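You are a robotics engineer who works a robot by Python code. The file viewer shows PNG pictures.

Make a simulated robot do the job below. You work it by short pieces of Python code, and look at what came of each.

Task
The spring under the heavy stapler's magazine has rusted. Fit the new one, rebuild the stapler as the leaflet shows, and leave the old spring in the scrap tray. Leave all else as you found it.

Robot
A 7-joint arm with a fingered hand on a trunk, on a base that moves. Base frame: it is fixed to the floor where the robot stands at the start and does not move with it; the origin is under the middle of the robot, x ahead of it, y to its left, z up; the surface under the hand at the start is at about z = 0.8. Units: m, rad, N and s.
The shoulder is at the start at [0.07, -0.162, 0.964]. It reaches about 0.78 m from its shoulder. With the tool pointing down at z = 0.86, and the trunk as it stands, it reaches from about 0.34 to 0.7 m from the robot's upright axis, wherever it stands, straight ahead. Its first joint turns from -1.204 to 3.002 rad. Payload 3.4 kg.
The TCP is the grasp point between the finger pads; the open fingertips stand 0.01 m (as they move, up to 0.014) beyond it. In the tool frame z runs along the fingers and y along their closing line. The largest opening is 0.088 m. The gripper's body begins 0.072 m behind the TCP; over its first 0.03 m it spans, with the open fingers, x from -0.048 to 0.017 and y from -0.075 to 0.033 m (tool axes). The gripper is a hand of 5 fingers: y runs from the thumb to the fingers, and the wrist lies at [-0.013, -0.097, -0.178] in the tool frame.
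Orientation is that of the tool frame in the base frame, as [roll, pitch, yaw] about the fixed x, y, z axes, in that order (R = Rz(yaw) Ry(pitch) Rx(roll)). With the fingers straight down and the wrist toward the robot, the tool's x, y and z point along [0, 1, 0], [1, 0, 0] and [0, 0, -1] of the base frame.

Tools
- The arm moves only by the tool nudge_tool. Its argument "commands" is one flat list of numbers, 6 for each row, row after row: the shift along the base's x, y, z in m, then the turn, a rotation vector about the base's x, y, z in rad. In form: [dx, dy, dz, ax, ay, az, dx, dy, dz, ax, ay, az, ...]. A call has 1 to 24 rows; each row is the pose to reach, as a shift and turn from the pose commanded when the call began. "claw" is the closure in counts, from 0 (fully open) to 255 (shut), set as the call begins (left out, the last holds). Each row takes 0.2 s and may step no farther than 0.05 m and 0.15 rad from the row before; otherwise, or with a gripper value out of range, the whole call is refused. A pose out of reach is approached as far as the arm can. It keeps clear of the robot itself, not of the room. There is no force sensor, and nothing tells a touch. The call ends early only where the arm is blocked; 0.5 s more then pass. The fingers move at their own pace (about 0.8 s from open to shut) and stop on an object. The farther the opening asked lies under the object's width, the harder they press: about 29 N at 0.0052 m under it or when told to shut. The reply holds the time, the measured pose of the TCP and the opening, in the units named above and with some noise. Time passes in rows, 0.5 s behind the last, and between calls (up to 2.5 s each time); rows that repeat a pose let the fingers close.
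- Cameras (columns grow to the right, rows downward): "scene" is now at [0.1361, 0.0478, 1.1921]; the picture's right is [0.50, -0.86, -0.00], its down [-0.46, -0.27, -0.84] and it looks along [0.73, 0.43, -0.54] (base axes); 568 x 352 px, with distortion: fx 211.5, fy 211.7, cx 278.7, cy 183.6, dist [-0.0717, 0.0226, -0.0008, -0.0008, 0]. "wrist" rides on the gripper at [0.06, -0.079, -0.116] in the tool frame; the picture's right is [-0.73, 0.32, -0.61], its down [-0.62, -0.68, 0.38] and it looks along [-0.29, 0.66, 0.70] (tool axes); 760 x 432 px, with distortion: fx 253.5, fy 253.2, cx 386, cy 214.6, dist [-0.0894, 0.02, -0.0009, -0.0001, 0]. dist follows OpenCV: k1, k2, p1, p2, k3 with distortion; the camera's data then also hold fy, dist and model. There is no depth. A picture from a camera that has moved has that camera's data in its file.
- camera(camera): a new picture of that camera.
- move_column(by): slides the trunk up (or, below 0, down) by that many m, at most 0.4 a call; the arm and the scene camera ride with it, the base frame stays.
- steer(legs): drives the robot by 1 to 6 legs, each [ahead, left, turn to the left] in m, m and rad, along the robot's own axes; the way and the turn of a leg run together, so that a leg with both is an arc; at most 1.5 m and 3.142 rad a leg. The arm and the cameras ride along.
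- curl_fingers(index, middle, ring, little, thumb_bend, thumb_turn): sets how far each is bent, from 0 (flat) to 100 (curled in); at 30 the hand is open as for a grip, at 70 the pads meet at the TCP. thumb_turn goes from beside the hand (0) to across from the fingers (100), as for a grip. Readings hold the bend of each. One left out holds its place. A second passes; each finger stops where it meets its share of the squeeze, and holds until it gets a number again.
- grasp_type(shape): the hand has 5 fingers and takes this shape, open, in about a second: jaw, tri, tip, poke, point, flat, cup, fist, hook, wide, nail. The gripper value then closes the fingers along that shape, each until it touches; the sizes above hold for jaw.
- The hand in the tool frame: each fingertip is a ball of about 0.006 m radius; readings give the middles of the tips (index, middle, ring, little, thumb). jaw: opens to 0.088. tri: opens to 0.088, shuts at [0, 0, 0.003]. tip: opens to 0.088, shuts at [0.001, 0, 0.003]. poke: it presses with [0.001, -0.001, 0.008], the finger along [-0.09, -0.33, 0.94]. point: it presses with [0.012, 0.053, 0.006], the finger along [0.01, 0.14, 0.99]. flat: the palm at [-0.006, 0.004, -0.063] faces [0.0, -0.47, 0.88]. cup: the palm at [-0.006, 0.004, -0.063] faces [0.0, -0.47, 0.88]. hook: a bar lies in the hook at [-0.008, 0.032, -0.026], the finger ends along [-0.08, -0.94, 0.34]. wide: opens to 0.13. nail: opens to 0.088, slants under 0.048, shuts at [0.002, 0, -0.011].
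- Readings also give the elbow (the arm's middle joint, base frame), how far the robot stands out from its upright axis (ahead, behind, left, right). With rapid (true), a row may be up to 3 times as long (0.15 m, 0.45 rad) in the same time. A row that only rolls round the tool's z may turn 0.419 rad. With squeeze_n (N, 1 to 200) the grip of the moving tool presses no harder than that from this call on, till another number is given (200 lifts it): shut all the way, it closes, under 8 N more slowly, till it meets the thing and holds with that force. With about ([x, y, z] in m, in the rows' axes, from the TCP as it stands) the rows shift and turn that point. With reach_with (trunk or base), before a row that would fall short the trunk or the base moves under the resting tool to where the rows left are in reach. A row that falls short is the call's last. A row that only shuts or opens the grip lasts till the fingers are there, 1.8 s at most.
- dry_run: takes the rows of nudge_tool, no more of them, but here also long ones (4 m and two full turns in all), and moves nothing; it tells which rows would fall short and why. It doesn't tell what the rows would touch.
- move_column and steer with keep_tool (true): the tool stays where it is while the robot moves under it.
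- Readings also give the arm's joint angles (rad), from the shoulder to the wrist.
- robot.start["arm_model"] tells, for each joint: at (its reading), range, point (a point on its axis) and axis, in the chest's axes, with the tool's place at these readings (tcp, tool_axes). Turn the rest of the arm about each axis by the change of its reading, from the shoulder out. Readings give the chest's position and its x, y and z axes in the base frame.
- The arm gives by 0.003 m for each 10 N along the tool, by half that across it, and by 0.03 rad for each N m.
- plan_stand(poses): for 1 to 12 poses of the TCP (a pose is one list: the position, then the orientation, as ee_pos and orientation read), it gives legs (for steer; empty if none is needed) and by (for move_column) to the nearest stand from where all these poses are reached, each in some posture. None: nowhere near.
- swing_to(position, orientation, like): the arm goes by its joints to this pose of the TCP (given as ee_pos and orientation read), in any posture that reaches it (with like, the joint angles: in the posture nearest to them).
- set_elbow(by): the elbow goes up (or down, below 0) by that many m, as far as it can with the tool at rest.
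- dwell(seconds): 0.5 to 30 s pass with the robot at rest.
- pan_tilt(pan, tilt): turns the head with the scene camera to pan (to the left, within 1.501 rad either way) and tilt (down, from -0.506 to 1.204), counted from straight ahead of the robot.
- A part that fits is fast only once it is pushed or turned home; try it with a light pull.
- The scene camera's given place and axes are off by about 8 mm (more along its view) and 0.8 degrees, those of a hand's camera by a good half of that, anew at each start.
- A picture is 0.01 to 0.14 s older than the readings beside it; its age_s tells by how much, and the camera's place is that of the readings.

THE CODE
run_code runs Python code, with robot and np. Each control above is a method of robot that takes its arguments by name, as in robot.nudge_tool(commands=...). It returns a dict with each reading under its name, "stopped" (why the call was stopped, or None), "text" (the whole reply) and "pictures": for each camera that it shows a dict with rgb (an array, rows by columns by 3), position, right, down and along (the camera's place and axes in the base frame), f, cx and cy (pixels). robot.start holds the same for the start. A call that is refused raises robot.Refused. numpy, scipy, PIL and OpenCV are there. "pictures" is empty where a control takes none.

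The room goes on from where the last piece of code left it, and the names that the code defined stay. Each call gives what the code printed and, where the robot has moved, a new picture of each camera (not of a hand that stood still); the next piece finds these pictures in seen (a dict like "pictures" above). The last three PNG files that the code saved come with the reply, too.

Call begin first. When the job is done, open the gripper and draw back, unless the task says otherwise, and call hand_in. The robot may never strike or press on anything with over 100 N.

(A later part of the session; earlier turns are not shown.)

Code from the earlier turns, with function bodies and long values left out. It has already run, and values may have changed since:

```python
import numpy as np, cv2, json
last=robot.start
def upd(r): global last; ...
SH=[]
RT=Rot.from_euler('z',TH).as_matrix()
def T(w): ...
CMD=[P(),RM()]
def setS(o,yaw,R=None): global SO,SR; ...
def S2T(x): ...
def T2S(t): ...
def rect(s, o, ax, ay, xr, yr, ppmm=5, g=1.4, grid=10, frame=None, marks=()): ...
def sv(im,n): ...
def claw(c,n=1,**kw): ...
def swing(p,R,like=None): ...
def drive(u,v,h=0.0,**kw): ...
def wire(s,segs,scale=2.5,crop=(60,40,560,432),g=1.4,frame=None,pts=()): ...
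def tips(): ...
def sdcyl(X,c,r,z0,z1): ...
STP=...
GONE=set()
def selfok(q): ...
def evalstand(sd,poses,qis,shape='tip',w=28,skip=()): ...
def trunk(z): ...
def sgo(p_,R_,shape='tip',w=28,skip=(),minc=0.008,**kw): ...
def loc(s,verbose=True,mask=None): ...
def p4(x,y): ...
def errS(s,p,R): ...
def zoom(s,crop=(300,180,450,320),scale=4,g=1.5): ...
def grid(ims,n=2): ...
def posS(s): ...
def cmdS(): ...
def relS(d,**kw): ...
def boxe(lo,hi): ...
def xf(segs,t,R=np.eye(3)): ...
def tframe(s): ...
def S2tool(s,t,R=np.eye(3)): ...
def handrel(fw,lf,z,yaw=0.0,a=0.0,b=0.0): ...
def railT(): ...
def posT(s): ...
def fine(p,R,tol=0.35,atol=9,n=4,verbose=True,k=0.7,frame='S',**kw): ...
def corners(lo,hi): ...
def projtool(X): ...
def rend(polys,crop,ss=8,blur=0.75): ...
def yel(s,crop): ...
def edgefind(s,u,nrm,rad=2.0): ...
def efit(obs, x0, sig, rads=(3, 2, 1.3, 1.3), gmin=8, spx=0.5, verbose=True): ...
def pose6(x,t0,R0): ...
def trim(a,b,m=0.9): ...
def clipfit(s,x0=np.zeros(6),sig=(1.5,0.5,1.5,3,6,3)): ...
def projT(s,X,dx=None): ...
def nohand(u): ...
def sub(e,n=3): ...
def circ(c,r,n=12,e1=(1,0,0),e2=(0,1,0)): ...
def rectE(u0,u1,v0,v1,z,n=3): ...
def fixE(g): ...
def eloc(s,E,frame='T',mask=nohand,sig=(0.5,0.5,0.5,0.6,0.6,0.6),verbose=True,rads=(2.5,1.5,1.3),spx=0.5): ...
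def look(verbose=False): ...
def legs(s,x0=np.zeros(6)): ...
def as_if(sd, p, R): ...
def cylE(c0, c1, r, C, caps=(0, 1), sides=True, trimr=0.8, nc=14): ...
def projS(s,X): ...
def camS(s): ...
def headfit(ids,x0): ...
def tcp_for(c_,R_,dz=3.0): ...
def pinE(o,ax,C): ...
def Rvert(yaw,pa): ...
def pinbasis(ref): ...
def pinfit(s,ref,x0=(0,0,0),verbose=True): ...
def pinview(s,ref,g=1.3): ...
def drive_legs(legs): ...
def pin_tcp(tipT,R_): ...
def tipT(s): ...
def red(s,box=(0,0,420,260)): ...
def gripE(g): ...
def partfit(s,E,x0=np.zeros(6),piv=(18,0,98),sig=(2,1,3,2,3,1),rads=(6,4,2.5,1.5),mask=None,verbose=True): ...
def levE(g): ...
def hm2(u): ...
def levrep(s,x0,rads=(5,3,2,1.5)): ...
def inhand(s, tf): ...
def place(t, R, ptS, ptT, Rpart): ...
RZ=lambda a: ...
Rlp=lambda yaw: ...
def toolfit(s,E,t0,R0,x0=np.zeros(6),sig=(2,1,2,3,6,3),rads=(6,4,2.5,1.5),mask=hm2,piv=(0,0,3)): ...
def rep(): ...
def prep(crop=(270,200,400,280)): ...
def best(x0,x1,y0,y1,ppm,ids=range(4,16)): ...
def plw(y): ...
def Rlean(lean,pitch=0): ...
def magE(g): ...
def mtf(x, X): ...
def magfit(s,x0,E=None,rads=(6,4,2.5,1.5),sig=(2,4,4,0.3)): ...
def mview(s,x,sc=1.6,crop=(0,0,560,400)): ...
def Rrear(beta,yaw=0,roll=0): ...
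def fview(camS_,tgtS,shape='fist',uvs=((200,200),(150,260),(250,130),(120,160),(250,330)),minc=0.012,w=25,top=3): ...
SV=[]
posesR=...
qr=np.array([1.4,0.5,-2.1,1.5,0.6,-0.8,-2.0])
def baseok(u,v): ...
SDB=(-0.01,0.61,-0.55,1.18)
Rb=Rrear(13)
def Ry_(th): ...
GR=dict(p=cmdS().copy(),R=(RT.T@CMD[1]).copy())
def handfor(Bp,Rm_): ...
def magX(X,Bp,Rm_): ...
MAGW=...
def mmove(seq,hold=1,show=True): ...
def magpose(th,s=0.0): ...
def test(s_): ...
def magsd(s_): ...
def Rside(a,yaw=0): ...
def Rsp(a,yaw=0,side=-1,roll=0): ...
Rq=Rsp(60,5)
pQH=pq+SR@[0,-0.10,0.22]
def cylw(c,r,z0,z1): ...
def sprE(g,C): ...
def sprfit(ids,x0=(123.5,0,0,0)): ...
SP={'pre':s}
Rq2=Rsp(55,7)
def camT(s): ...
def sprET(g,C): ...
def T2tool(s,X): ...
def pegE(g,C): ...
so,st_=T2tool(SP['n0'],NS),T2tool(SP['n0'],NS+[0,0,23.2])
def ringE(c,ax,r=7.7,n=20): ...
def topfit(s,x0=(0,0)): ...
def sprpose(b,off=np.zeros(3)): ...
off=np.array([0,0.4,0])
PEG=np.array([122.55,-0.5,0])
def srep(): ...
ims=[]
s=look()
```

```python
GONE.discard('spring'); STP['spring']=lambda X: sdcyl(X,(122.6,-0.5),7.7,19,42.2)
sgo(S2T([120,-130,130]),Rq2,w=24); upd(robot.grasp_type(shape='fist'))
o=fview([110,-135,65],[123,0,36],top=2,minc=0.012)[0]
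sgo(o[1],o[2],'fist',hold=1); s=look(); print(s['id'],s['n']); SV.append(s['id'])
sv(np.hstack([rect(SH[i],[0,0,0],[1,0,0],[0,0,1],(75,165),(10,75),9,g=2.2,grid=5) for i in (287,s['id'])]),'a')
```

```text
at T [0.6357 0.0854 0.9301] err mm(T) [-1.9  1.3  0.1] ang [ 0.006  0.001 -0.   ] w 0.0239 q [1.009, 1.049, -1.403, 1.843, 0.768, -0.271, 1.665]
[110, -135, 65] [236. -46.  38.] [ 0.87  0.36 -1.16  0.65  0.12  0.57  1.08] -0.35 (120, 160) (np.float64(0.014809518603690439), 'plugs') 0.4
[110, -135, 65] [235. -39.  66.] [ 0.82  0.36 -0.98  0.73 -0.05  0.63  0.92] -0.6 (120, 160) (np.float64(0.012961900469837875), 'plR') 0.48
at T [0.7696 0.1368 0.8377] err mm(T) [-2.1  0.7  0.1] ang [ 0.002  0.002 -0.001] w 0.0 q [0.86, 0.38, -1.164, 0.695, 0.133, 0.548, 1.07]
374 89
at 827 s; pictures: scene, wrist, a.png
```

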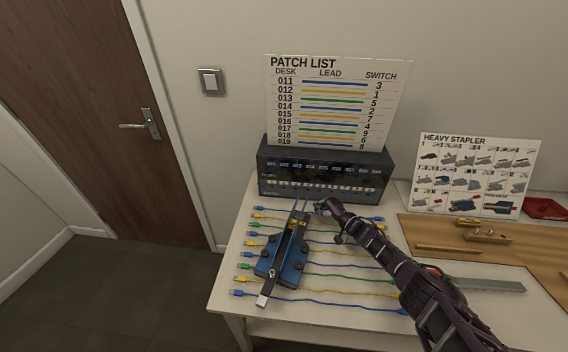

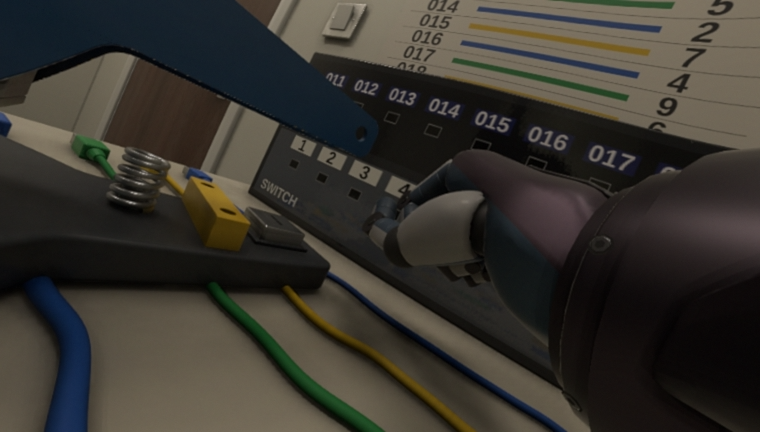

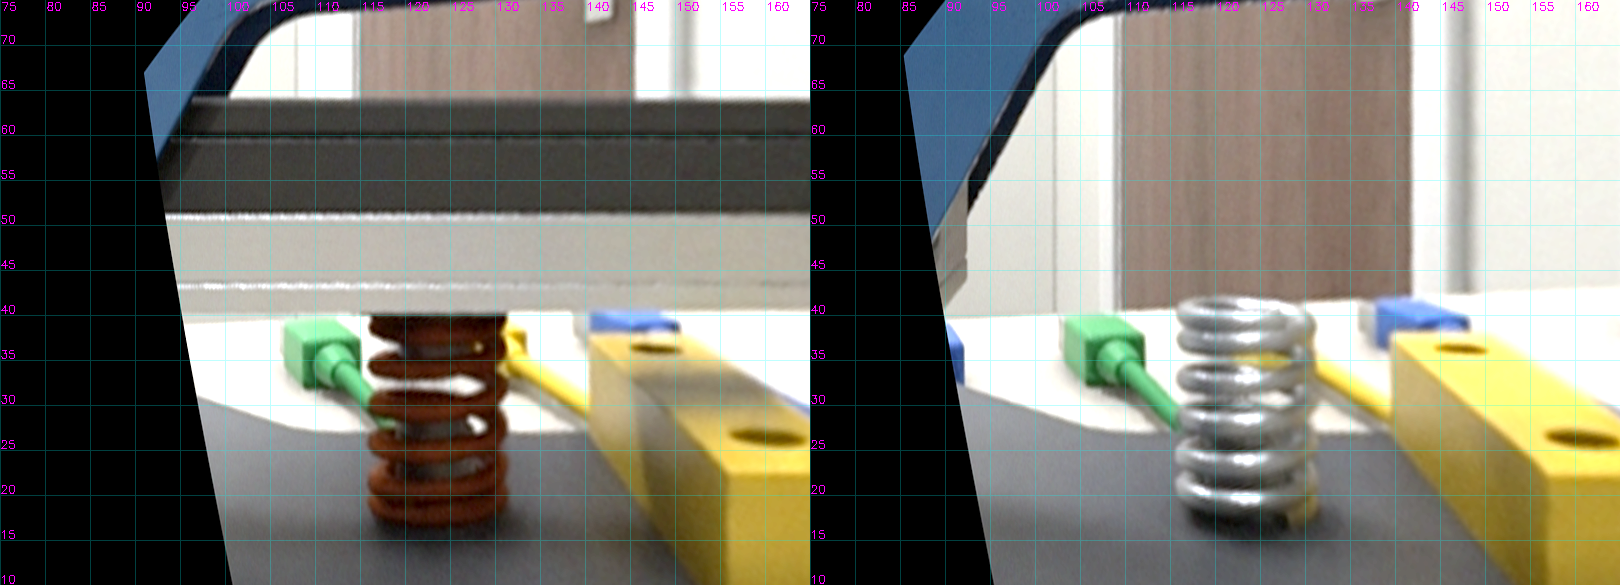

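```python
sgo(T(CMD[0])+[-0.02,-0.04,0.13],RT.T@CMD[1],'fist')
sgo(pQH,Rq,'fist')
drive(-0.01,0.61,0.0)
pB=tcp_for([-190,0,230],Rrear(20))
m,qs=evalstand(SDB,posesR+[(pB,Rrear(20))],[qr]); print(m,qs[-1].round(2))
p,R=as_if(SDB,pB,Rrear(20)); swing(p,R,like=qs[-1])
upd(robot.grasp_type(shape='tip')); claw(140,squeeze_n=15)
drive(*SDB[:3]); upd(robot.pan_tilt(pan=0.0,tilt=0.7)); print(last['chest position'])
sgo(tcp_for([-195,0,90],Rb),Rb,w=38); sgo(tcp_for([-172,0,54],Rb),Rb,w=38,minc=0.004,hold=1); s=look(); print(s['n'])
sv(wire(s,[magX(w_,*magpose(0,106)) for w_ in MAGW],4,(270,180,450,370)),'a')
```

```text
at T [0.7498 0.0978 0.9684] err mm(T) [-1.9  1.8  0.8] ang [0.001 0.004 0.   ] w 0.0 q [1.014, 0.773, -1.262, 1.349, 0.173, 0.201, 1.271]
at T [0.6484 0.11   1.0581] err mm(T) [-0.3  0.5 -0.4] ang [ 0.004 -0.001 -0.003] w 0.0 q [1.354, 1.072, -1.48, 1.991, 0.874, -0.431, 1.855]
base [-0.006  0.61   0.011] stopped None tcp [0.5366 0.5271 1.0576]
0.24075941513610255 [ 2.06  0.68 -2.14  2.27  1.08 -1.   -1.67]
swung [0.4849 0.5404 1.0306] [ 0.068   0.4989 -0.4261] [2.03, 0.675, -2.138, 2.264, 1.054, -1.004, -1.663] elbow [0.2993 0.2778 1.2914]
base [-0.011  0.61  -0.55 ] stopped None tcp [0.3655 0.2885 1.0312]
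[-0.2075, 0.5745, 1.1886]
at T [0.365  0.2916 0.8909] err mm(T) [1.5 0.6 0.2] ang [-0.003  0.001 -0.005] w 0.039 q [1.546, 0.639, -2.21, 2.171, 0.337, -1.061, -1.367]
at T [0.3863 0.2856 0.8553] err mm(T) [0.6 0.5 0.6] ang [-0.002 -0.001 -0.003] w 0.039 q [1.459, 0.579, -2.206, 1.998, 0.293, -0.974, -1.365]
40
at 846 s; pictures: scene, wrist, a.png
```

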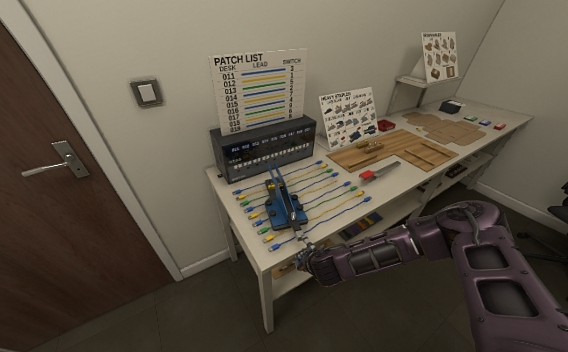

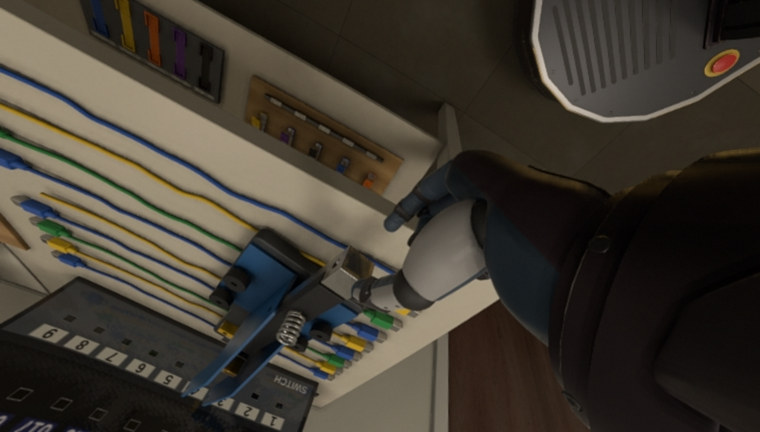

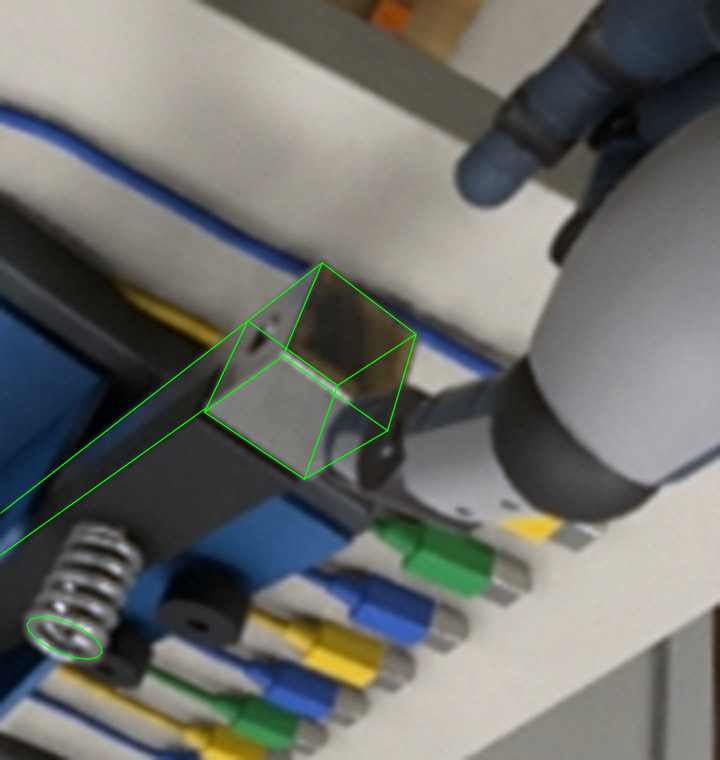

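```python
RBE=np.array([[(-43.3,-9.5,42.2),(-43.3,8,42.2)],[(-43.3,-11,44),(-43.3,-11,62)],[(-43.3,-10,64),(-43.3,-1,64)],[(-19.5,-9.5,64),(-19.5,-3,64)],[(-41,-11,42.2),(-12,-11,42.2)]])
def blockfit(s,m,use=(0,1,2,3,4),sig=(1.5,0.8,0.7)):
    E=magX(RBE[list(use)],*m)
    return efit([(s,lambda x:projS(s,(E+x).reshape(-1,3)).reshape(-1,2,2),None)],np.zeros(3),sig,rads=(2.5,1.8,1.3),gmin=5,verbose=False)
for i,m,use in [(295,magpose(0),(0,2,3)),(296,magpose(0),(0,2,3)),(298,magpose(4),(0,2,3)),(300,magpose(12),(0,1,2,3)),(301,magpose(16),(0,1,2,3,4)),(302,magpose(20),(0,1,2,3,4)),(304,magpose(20,6),(0,1,2,3,4)),(305,magpose(20,15),(0,1,2,3,4)),(317,magpose(0,106),(0,1,2,3,4)),(s['id'],magpose(0,106),(0,1,2,3,4))]:
    print(i,blockfit(SH[i],m,use).round(1),posS(SH[i]).round(1),T2S(handfor(*m)[0]).round(1))
claw(160,2); p106,R106=handfor(*magpose(0,106)); p106=p106+SR@[0.001,0,0]
s=fine(p106+SR@[-0.012,0,0],R106,n=2); s=fine(p106,R106,n=2)
claw(255,3,squeeze_n=15); tips(); s=look(); print(blockfit(s,magpose(0,106)).round(1),posS(s).round(1))
GR0=dict(GR); GR['p']=GR0['p']+[1,0,0]
ims=[]
mmove([magpose(-1.5,106),magpose(-2.5,104)]+[magpose(-2.5,s_) for s_ in (98,92,86)])
mmove([magpose(-3,s_) for s_ in (80,75,70,65,60)]); print(blockfit(SH[-1],magpose(-3,60)).round(1))
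sv(grid(ims),'a')
```

```text
295 [-1.   0.  -0.1] [-36.1  -0.4  53.7] [-35.9   0.   53.9]
296 [-1. -0.  0.] [-35.8  -0.1  54. ] [-35.9   0.   53.9]
298 [-1.9  0.  -0.2] [-35.6   0.5  65.4] [-34.5   0.   65.5]
300 [-1.3 -0.6 -0.3] [-30.    1.2  88.4] [-29.2  -0.   88.2]
301 [-0.7 -0.7 -0.5] [-26.2   0.7 102.6] [-24.9   0.  103.3]
302 [-0.1 -0.9 -0.5] [-21.1   0.4 119.1] [-19.9   0.  118.4]
304 [-0.5  0.3  0.2] [-26.3  -1.  118.7] [-25.9   0.  118.4]
305 [-1.  -0.5 -0. ] [-35.8  -1.7 119.3] [-34.9   0.  118.4]
317 [-0.3 -0.3  0.1] [-143.    -0.2   54.2] [-141.9    0.    53.9]
375 [-0.4 -0.3  0. ] [-174.1    0.2   55. ] [-141.9    0.    53.9]
 fine 376 n 37 errS [ 1.13  0.07 -0.68] [-2.7 -1.7 -4.7]
 fine 377 n 42 errS [ 1.15 -0.03  0.99] [-2.6 -1.6 -4.4]
 fine 378 n 46 errS [ 1.99 -0.9   0.2 ] [-2.7 -2.3 -4.9]
 fine 379 n 45 errS [-1.41  0.76  0.06] [-1.7 -1.5 -3.9]
w 0.0202 tips [[-0.4, 15.8, 3.3], [-6.8, -2.8, -48.3], [-20.7, -5.3, -52.8], [-29.8, -6.6, -57.8], [0.4, -13.9, 2.4]]
[-0.6 -0.2  0.1] [-141.9    0.7   54. ]
381 tcp [-124.1    0.8   50.8] err [-2.7  0.8  1.1] [ 0. -1. -4.] [[-0.4, 15.8, 3.3], [0.4, -13.9, 2.4]]
382 tcp [-98.3   0.6  52. ] err [-2.8  0.6  1.8] [-2. -3. -4.] [[-0.4, 13.5, 2.9], [-0.1, -15.5, 1.7]]
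[-1.7  0.   0.4]
at 856 s; pictures: scene, wrist, a.png
```

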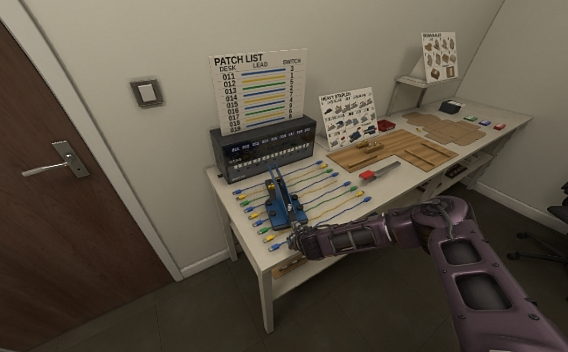

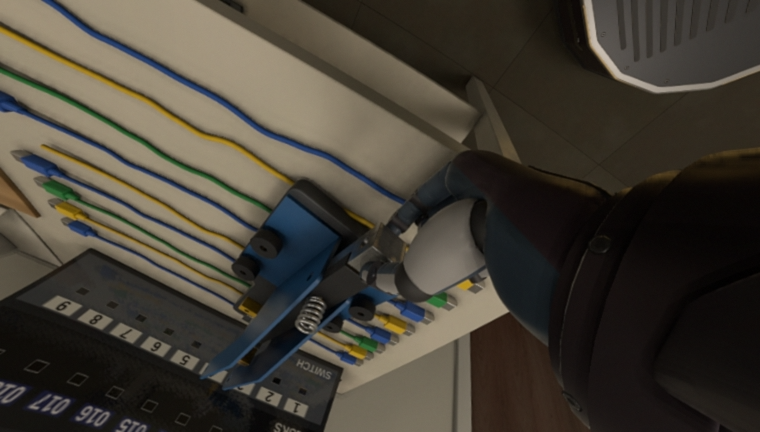

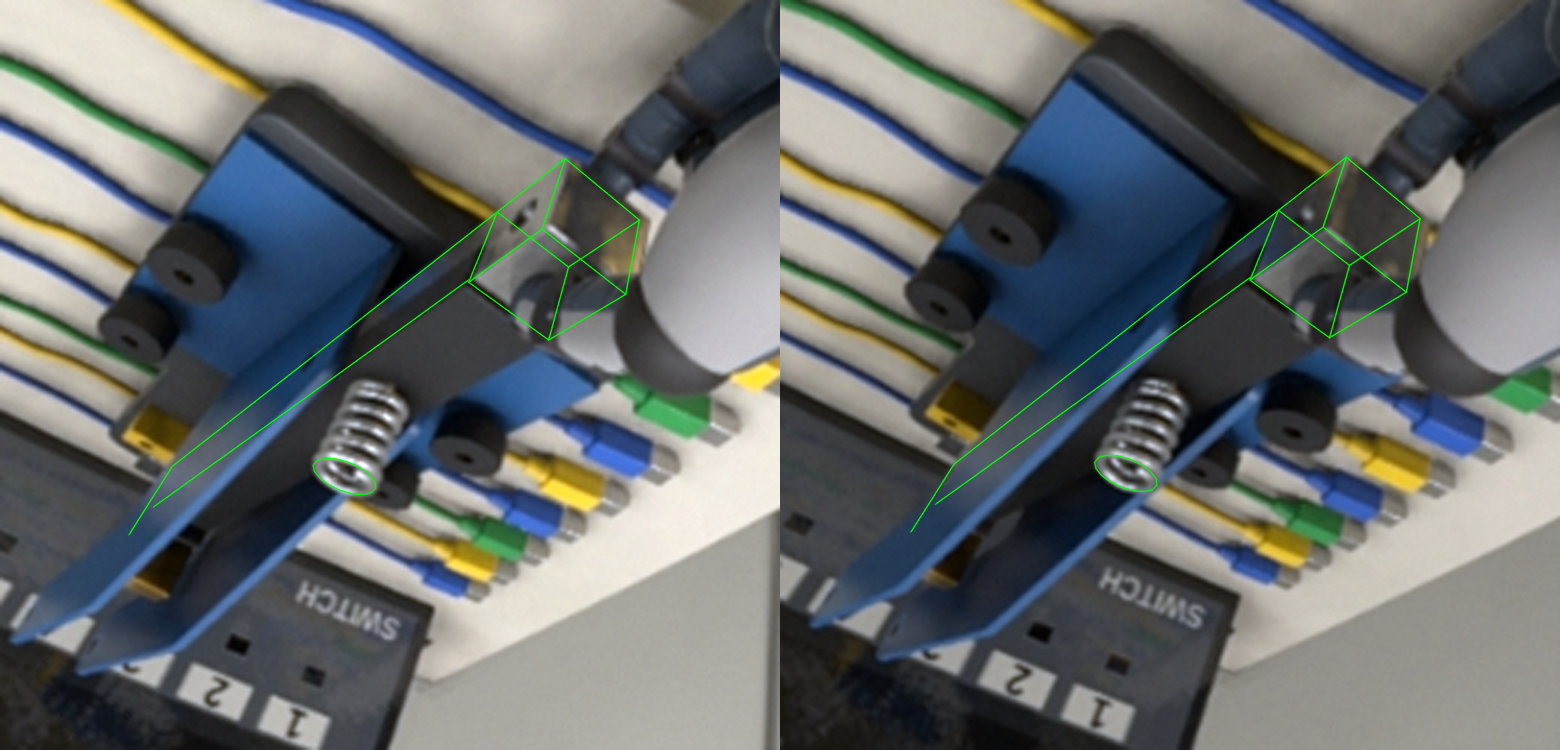

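```python
ims=[]
mmove([magpose(t,60) for t in (-1.5,0,1)]+[magpose(t,s_) for t,s_ in ((1.5,55),(2,50),(3,45),(5,41),(7,38),(8,35))],show=False); print(blockfit(SH[-1],magpose(8,35),(0,1,2,3)).round(1))
mmove([magpose(9,s_) for s_ in (30,25,20,16)]); print(blockfit(SH[-1],magpose(9,16),(0,1,2,3)).round(1))
mmove([magpose(t,15) for t in (10,12,14,15,16,17,18,19,20.5)]); print(blockfit(SH[-1],magpose(20.5,15)).round(1))
sv(grid(ims),'a')
```

```text
383 tcp [-67.8   1.5  82.9] err [-1.6  1.5  1.2] [ 1. -3. -3.] [[3.4, 14.5, 3.1], [0.5, -14.1, 1.3]]
[-0.9 -0.8  0.1]
384 tcp [-48.    1.9  82.8] err [-1.4  1.9  0.7] [-2. -3. -4.] [[3.4, 14.5, 3.1], [2.5, -14.3, 2.6]]
[-1.3 -1.3 -0.1]
385 tcp [-33.9   0.9 121. ] err [-0.6  0.9  1.1] [ 4. -0.  0.] [[3.4, 14.5, 3.1], [2.5, -14.3, 2.6]]
[-0.3 -0.2  0.3]
at 864 s; pictures: scene, wrist, a.png
```

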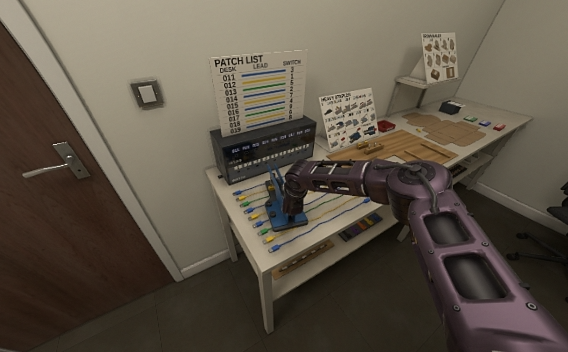

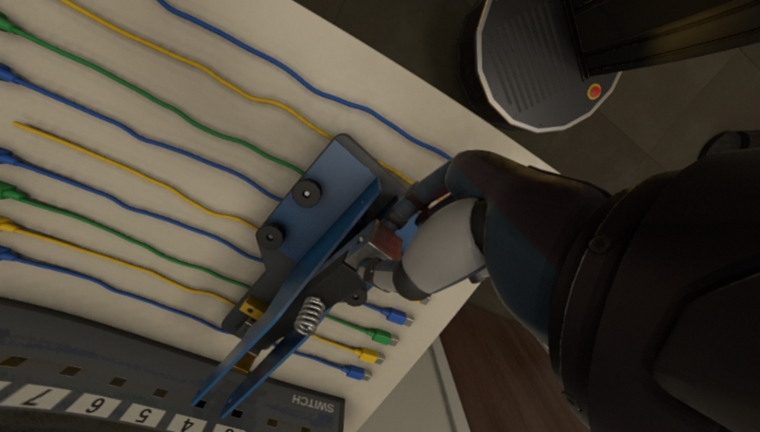

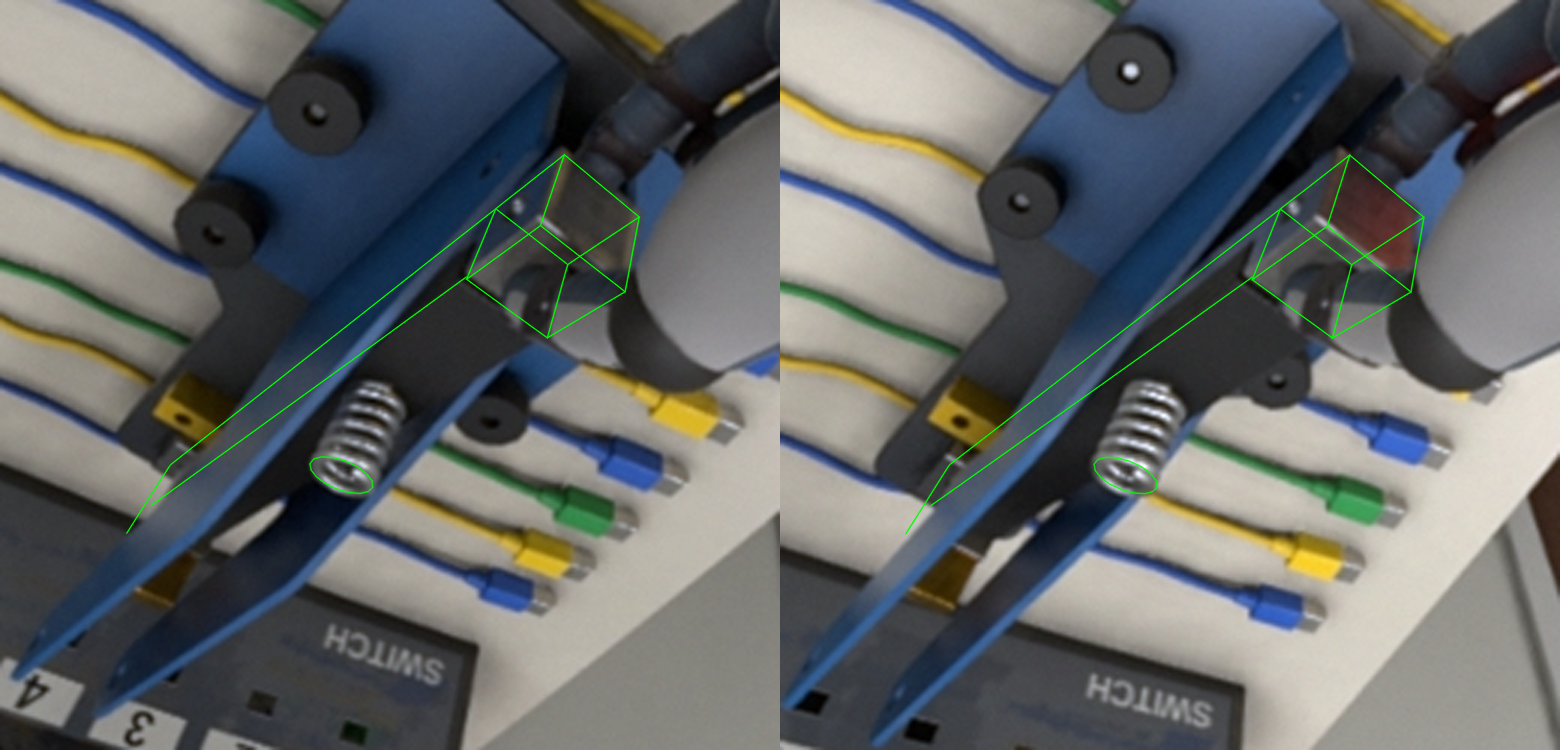

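```python
ims=[]
mmove([magpose(20.5,s_) for s_ in (12,9,6,3)]+[magpose(20,1.5),magpose(20,0.5)],show=False); s=SH[-1]
print(blockfit(s,magpose(20,0)).round(1), blockfit(SH[302],magpose(20,0)).round(1))
def cmpv(sa_,sb_,m,crop=(330,205,430,300),sc=7): return np.hstack([wire(x,[magX(w_,*m) for w_ in MAGW[:6]],sc,crop,g=1.9) for x in (sa_,sb_)])
sv(cmpv(SH[302],s,magpose(20,0)),'a')
sv(np.hstack([wire(x,[magX(w_,*magpose(20,0)) for w_ in MAGW[-2:]],7,(205,280,305,385),g=2.0) for x in (SH[302],s)]),'b')
```

```text
386 tcp [-21.6   0.8 118.8] err [-2.2  0.8  0.7] [ 2. -2.  0.] [[3.4, 14.5, 3.1], [3.7, -13.9, 1.9]]
[0.3 0.3 0.2] [-0.1 -0.9 -0.5]
at 866 s; pictures: scene, wrist, a.png, b.png
```

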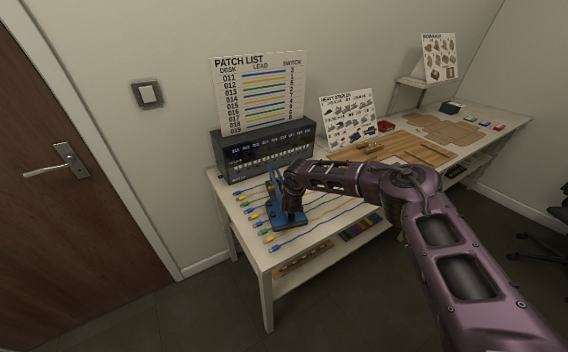

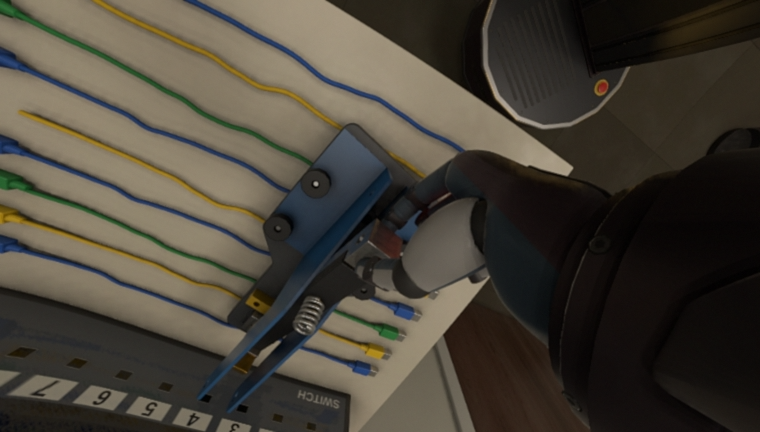

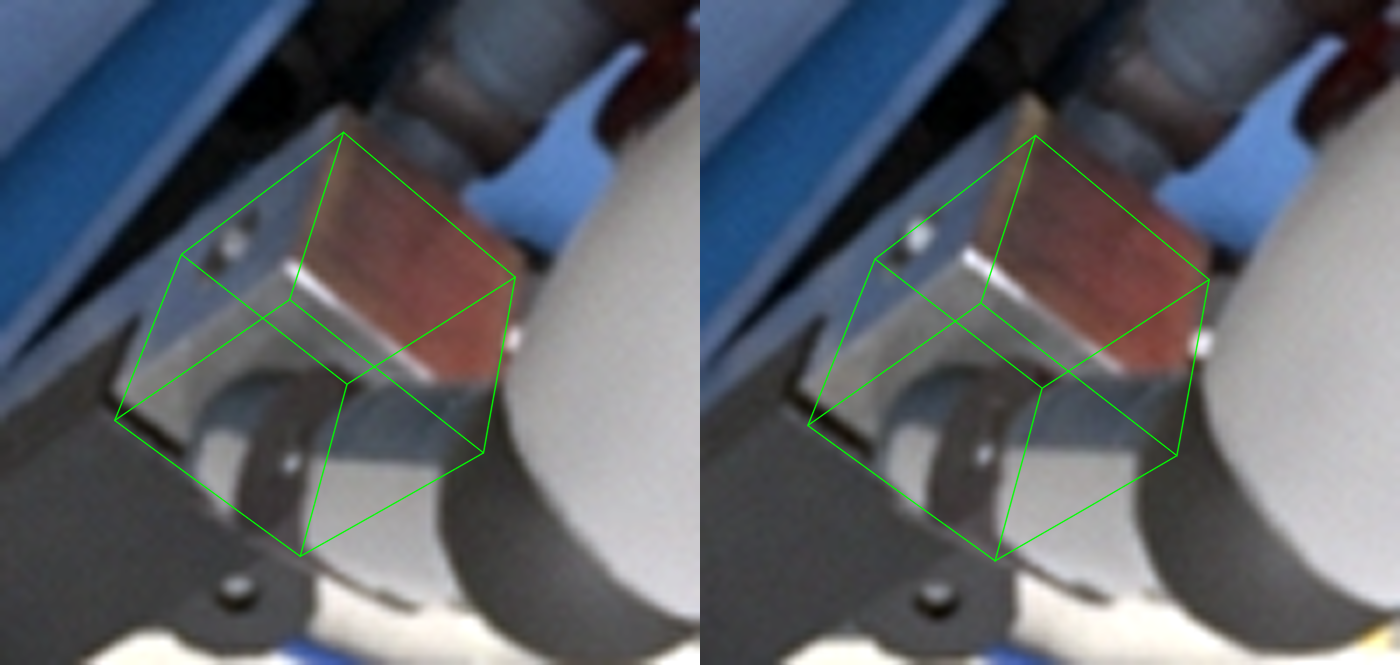

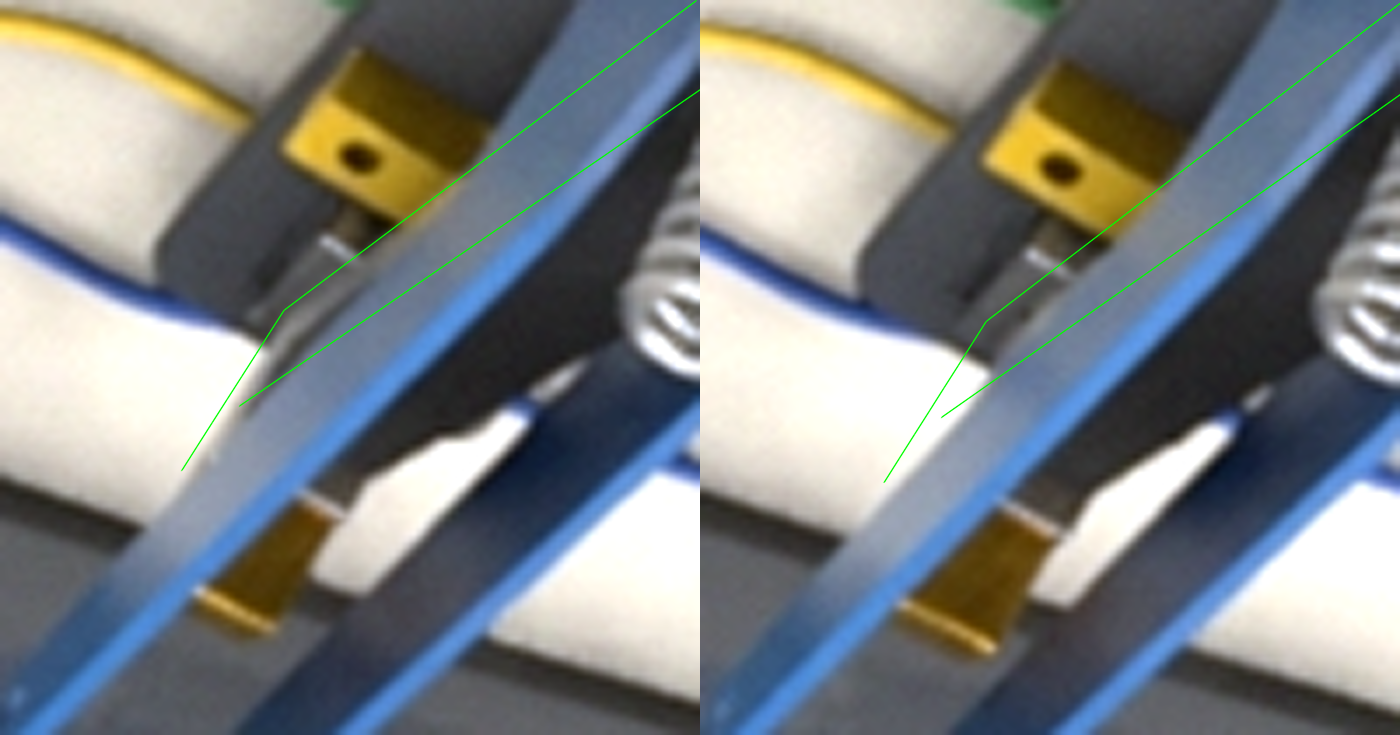

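```python
DRV=boxe((181.5,-9,70.5),(195,9,86.5))
def cmp2(shots,ms):
    a=np.hstack([wire(x,[magX(w_,*m) for w_ in MAGW[:6]],5,(330,205,430,300),g=1.9) for x,m in zip(shots,ms)])
    b=np.hstack([wire(x,[magX(w_,*m) for w_ in MAGW[-2:]+DRV[:2]],5,(205,285,305,385),g=2.0) for x,m in zip(shots,ms)])
    return np.vstack([a,b])
GR['p']=GR['p']+[0,3.0,0]
mmove([magpose(20,0.5)],show=False); s=SH[-1]
sv(cmp2([SH[296],SH[301],s],[magpose(0),magpose(16),magpose(20)]),'a')
```

```text
387 tcp [-20.3   3.8 118.7] err [-0.9  0.8  0.6] [ 2. -2.  0.] [[3.4, 14.5, 3.1], [3.7, -13.9, 1.9]]
at 867 s; pictures: scene, wrist, a.png
```

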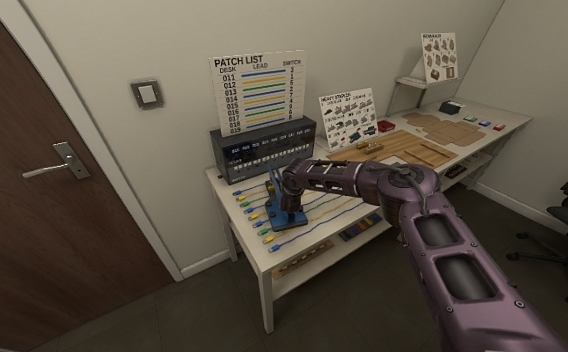

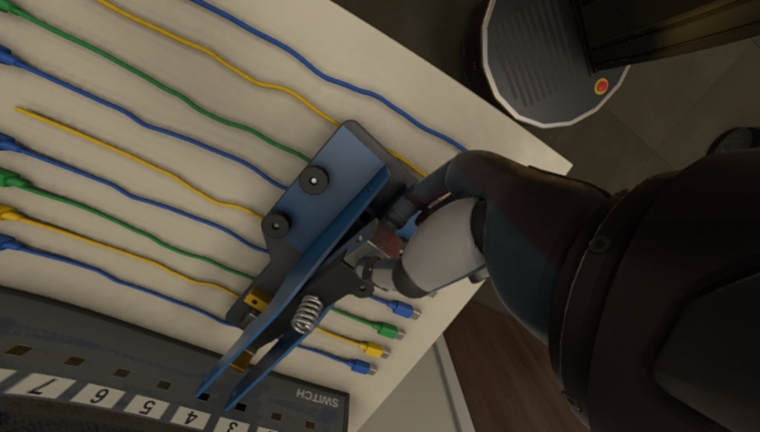

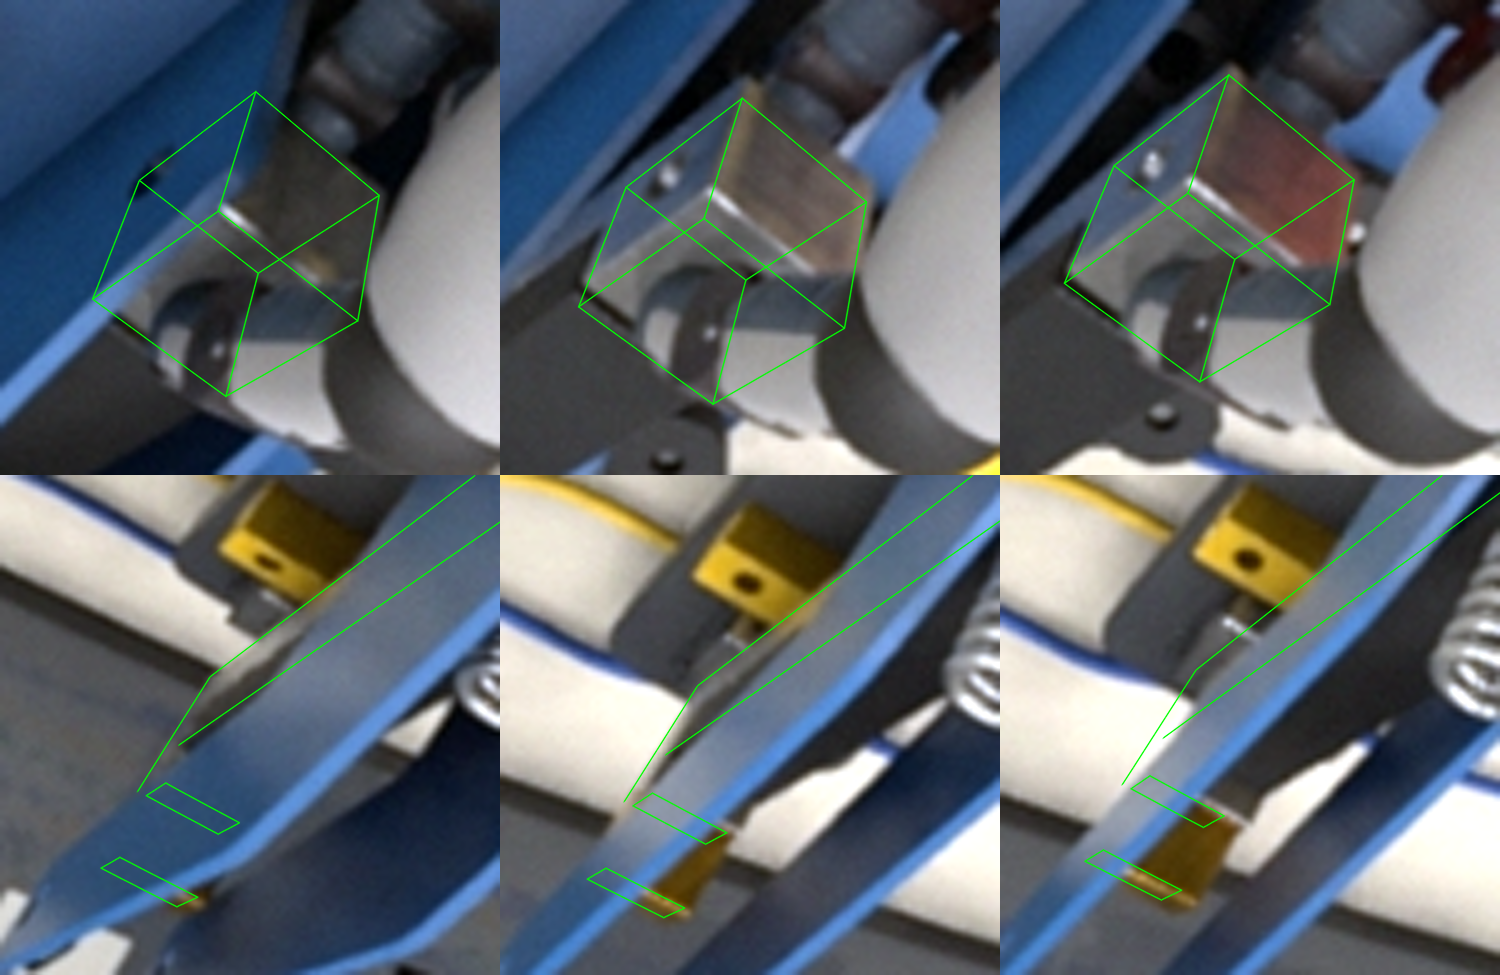

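```python
sh=[]
for dy in (2.5,2.0):
    GR['p']=GR['p']+[0,dy,0]; sh.append(mmove([magpose(20,0.5)],show=False))
sv(cmp2([SH[302]]+sh,[magpose(20)]*3),'a')
```

```text
388 tcp [-21.1   3.9 117.6] err [-1.6 -1.6 -0.5] [-0. -2. -1.] [[0.0, 15.5, 2.5], [3.7, -13.9, 1.9]]
389 tcp [-20.7   5.  118. ] err [-1.2 -2.5 -0.1] [-1. -3. -1.] [[0.0, 15.5, 2.5], [2.3, -14.1, 2.0]]
at 868 s; pictures: scene, wrist, a.png
```

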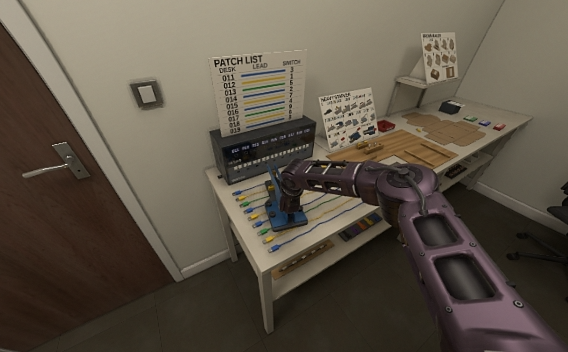

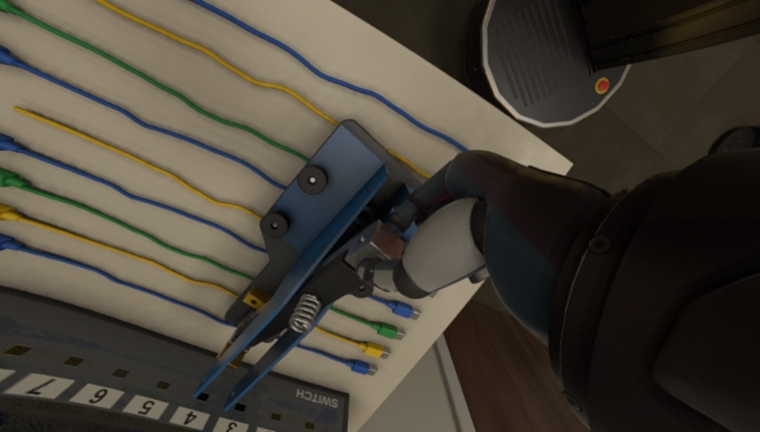

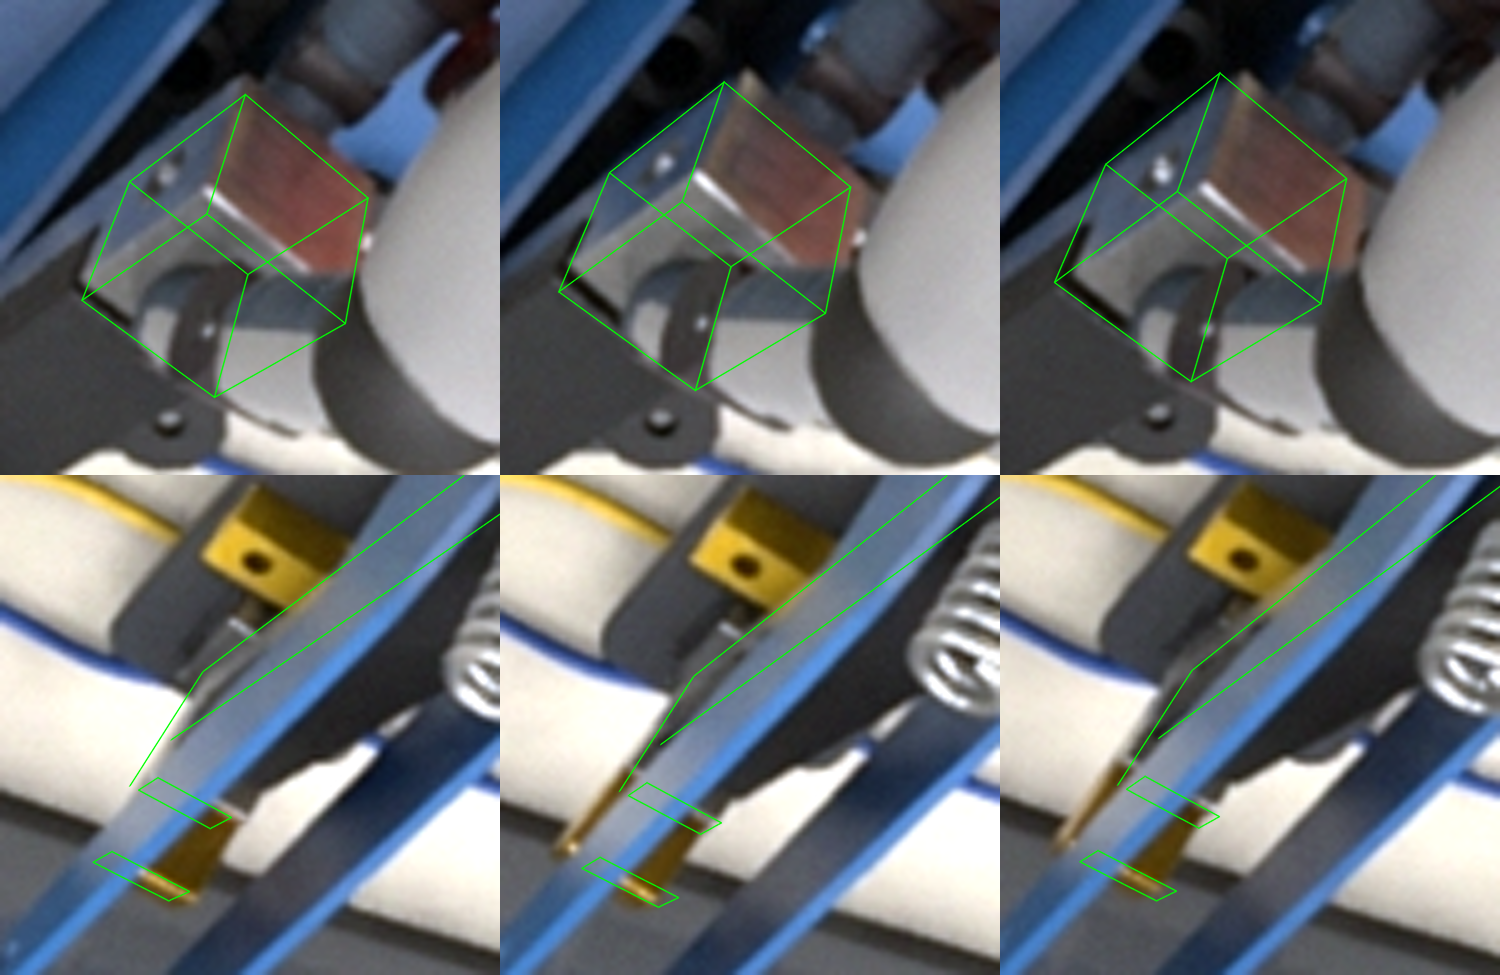

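```python
sh=[]
for y in (2.5,0.5):
    GR['p'][1]=y; sh.append(mmove([magpose(20,0.5)],show=False))
sv(cmp2([SH[302]]+sh,[magpose(20)]*3),'a')
```

```text
390 tcp [-20.8   3.4 118.2] err [-1.3  0.9  0.1] [ 1. -2.  2.] [[0.0, 15.5, 2.5], [1.0, -13.6, 2.7]]
391 tcp [-20.9   2.3 117.6] err [-1.4  1.8 -0.5] [ 2. -2.  0.] [[0.0, 15.5, 2.5], [1.0, -13.6, 2.7]]
at 869 s; pictures: scene, wrist, a.png
```

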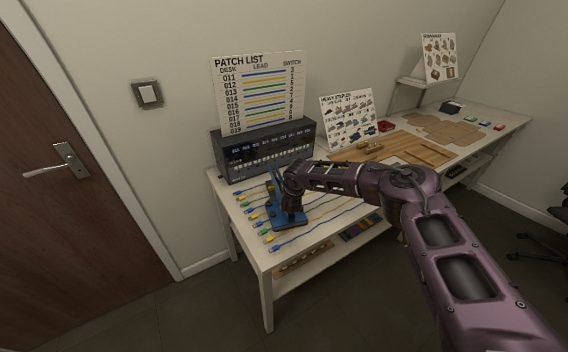

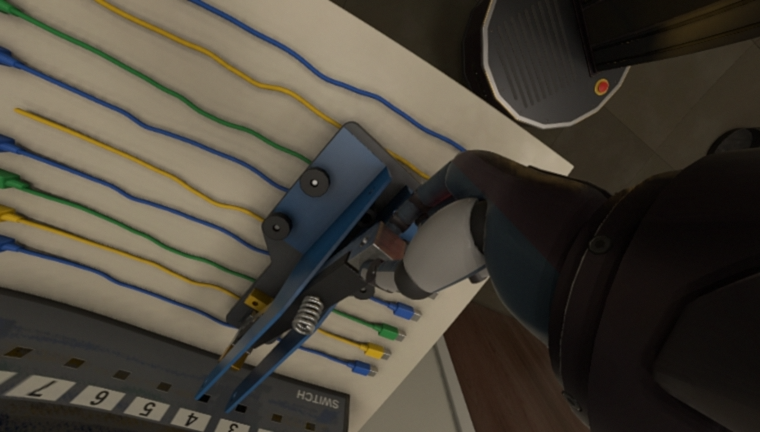

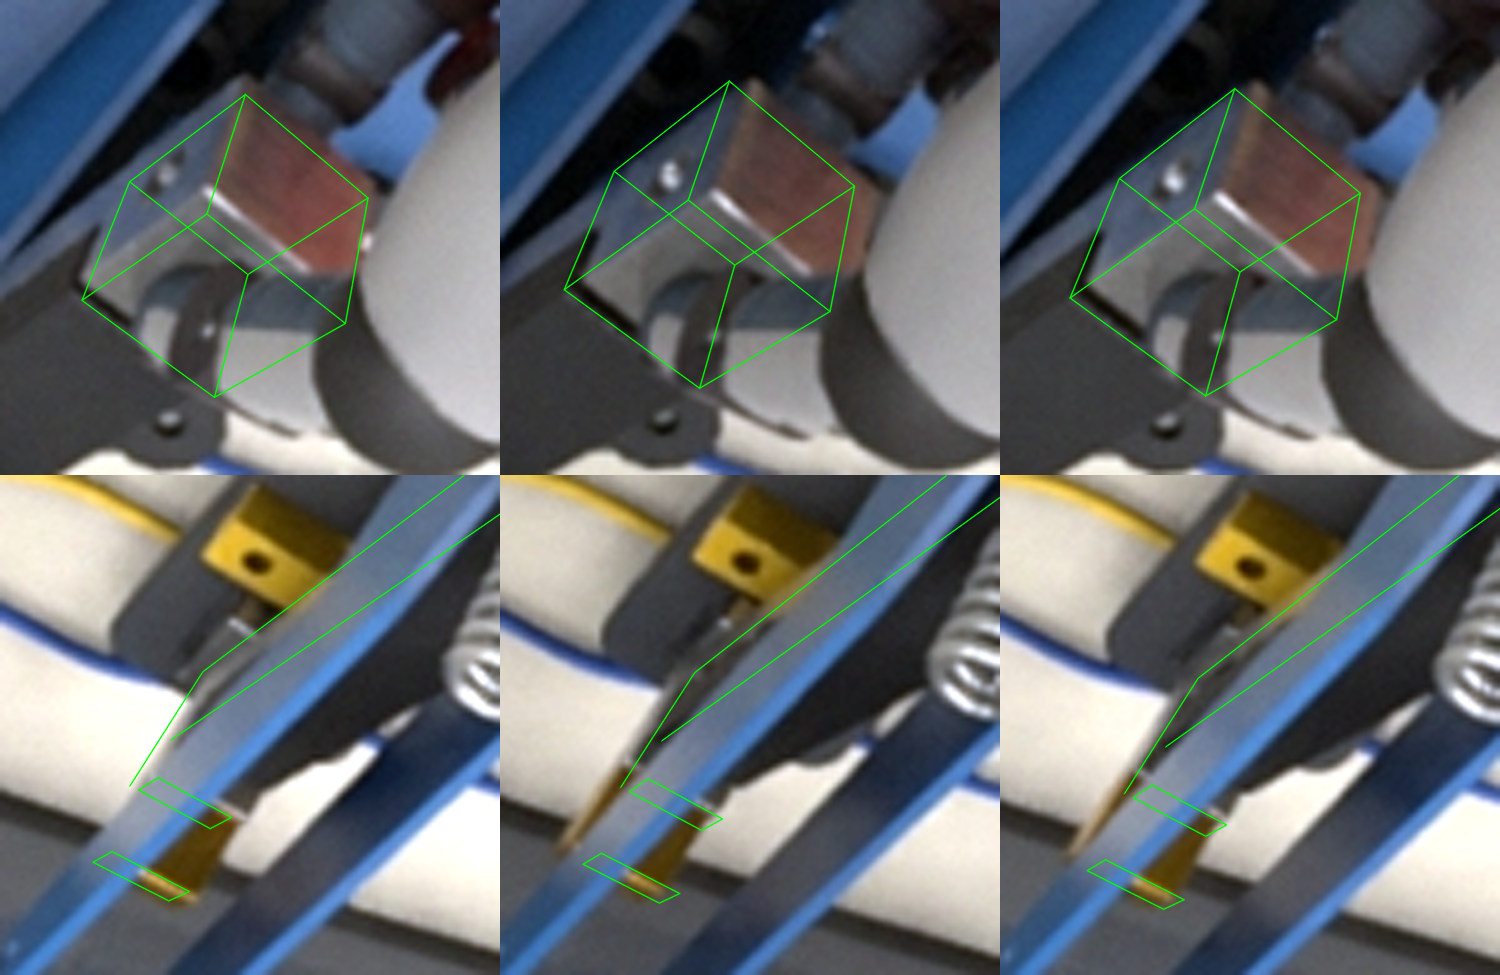

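```python
def mframe(m): return lambda X: S2T(magX(X,*m))
def nosev(s,m): return rect(s,[181.5,0,0],[0,1,0],[0,0,1],(-18,18),(38,92),9,g=2.2,grid=2,frame=mframe(m))
sh=[]
for y in (-1.0,-2.0):
    GR['p'][1]=y; sh.append(mmove([magpose(20,0.5)],show=False))
sv(np.hstack([nosev(SH[300],magpose(12)),nosev(SH[301],magpose(16)),nosev(SH[302],magpose(20)),nosev(SH[391],magpose(20))]+[nosev(x,magpose(20)) for x in sh]),'a')
```

```text
392 tcp [-21.1  -0.1 117.9] err [-1.6  0.9 -0.2] [ 2. -1.  0.] [[0.0, 15.5, 2.5], [0.3, -13.8, 2.6]]
393 tcp [-21.1  -0.4 117.9] err [-1.6  1.6 -0.2] [ 2. -1.  0.] [[0.0, 15.5, 2.5], [0.3, -13.8, 2.6]]
at 871 s; pictures: scene, wrist, a.png
```

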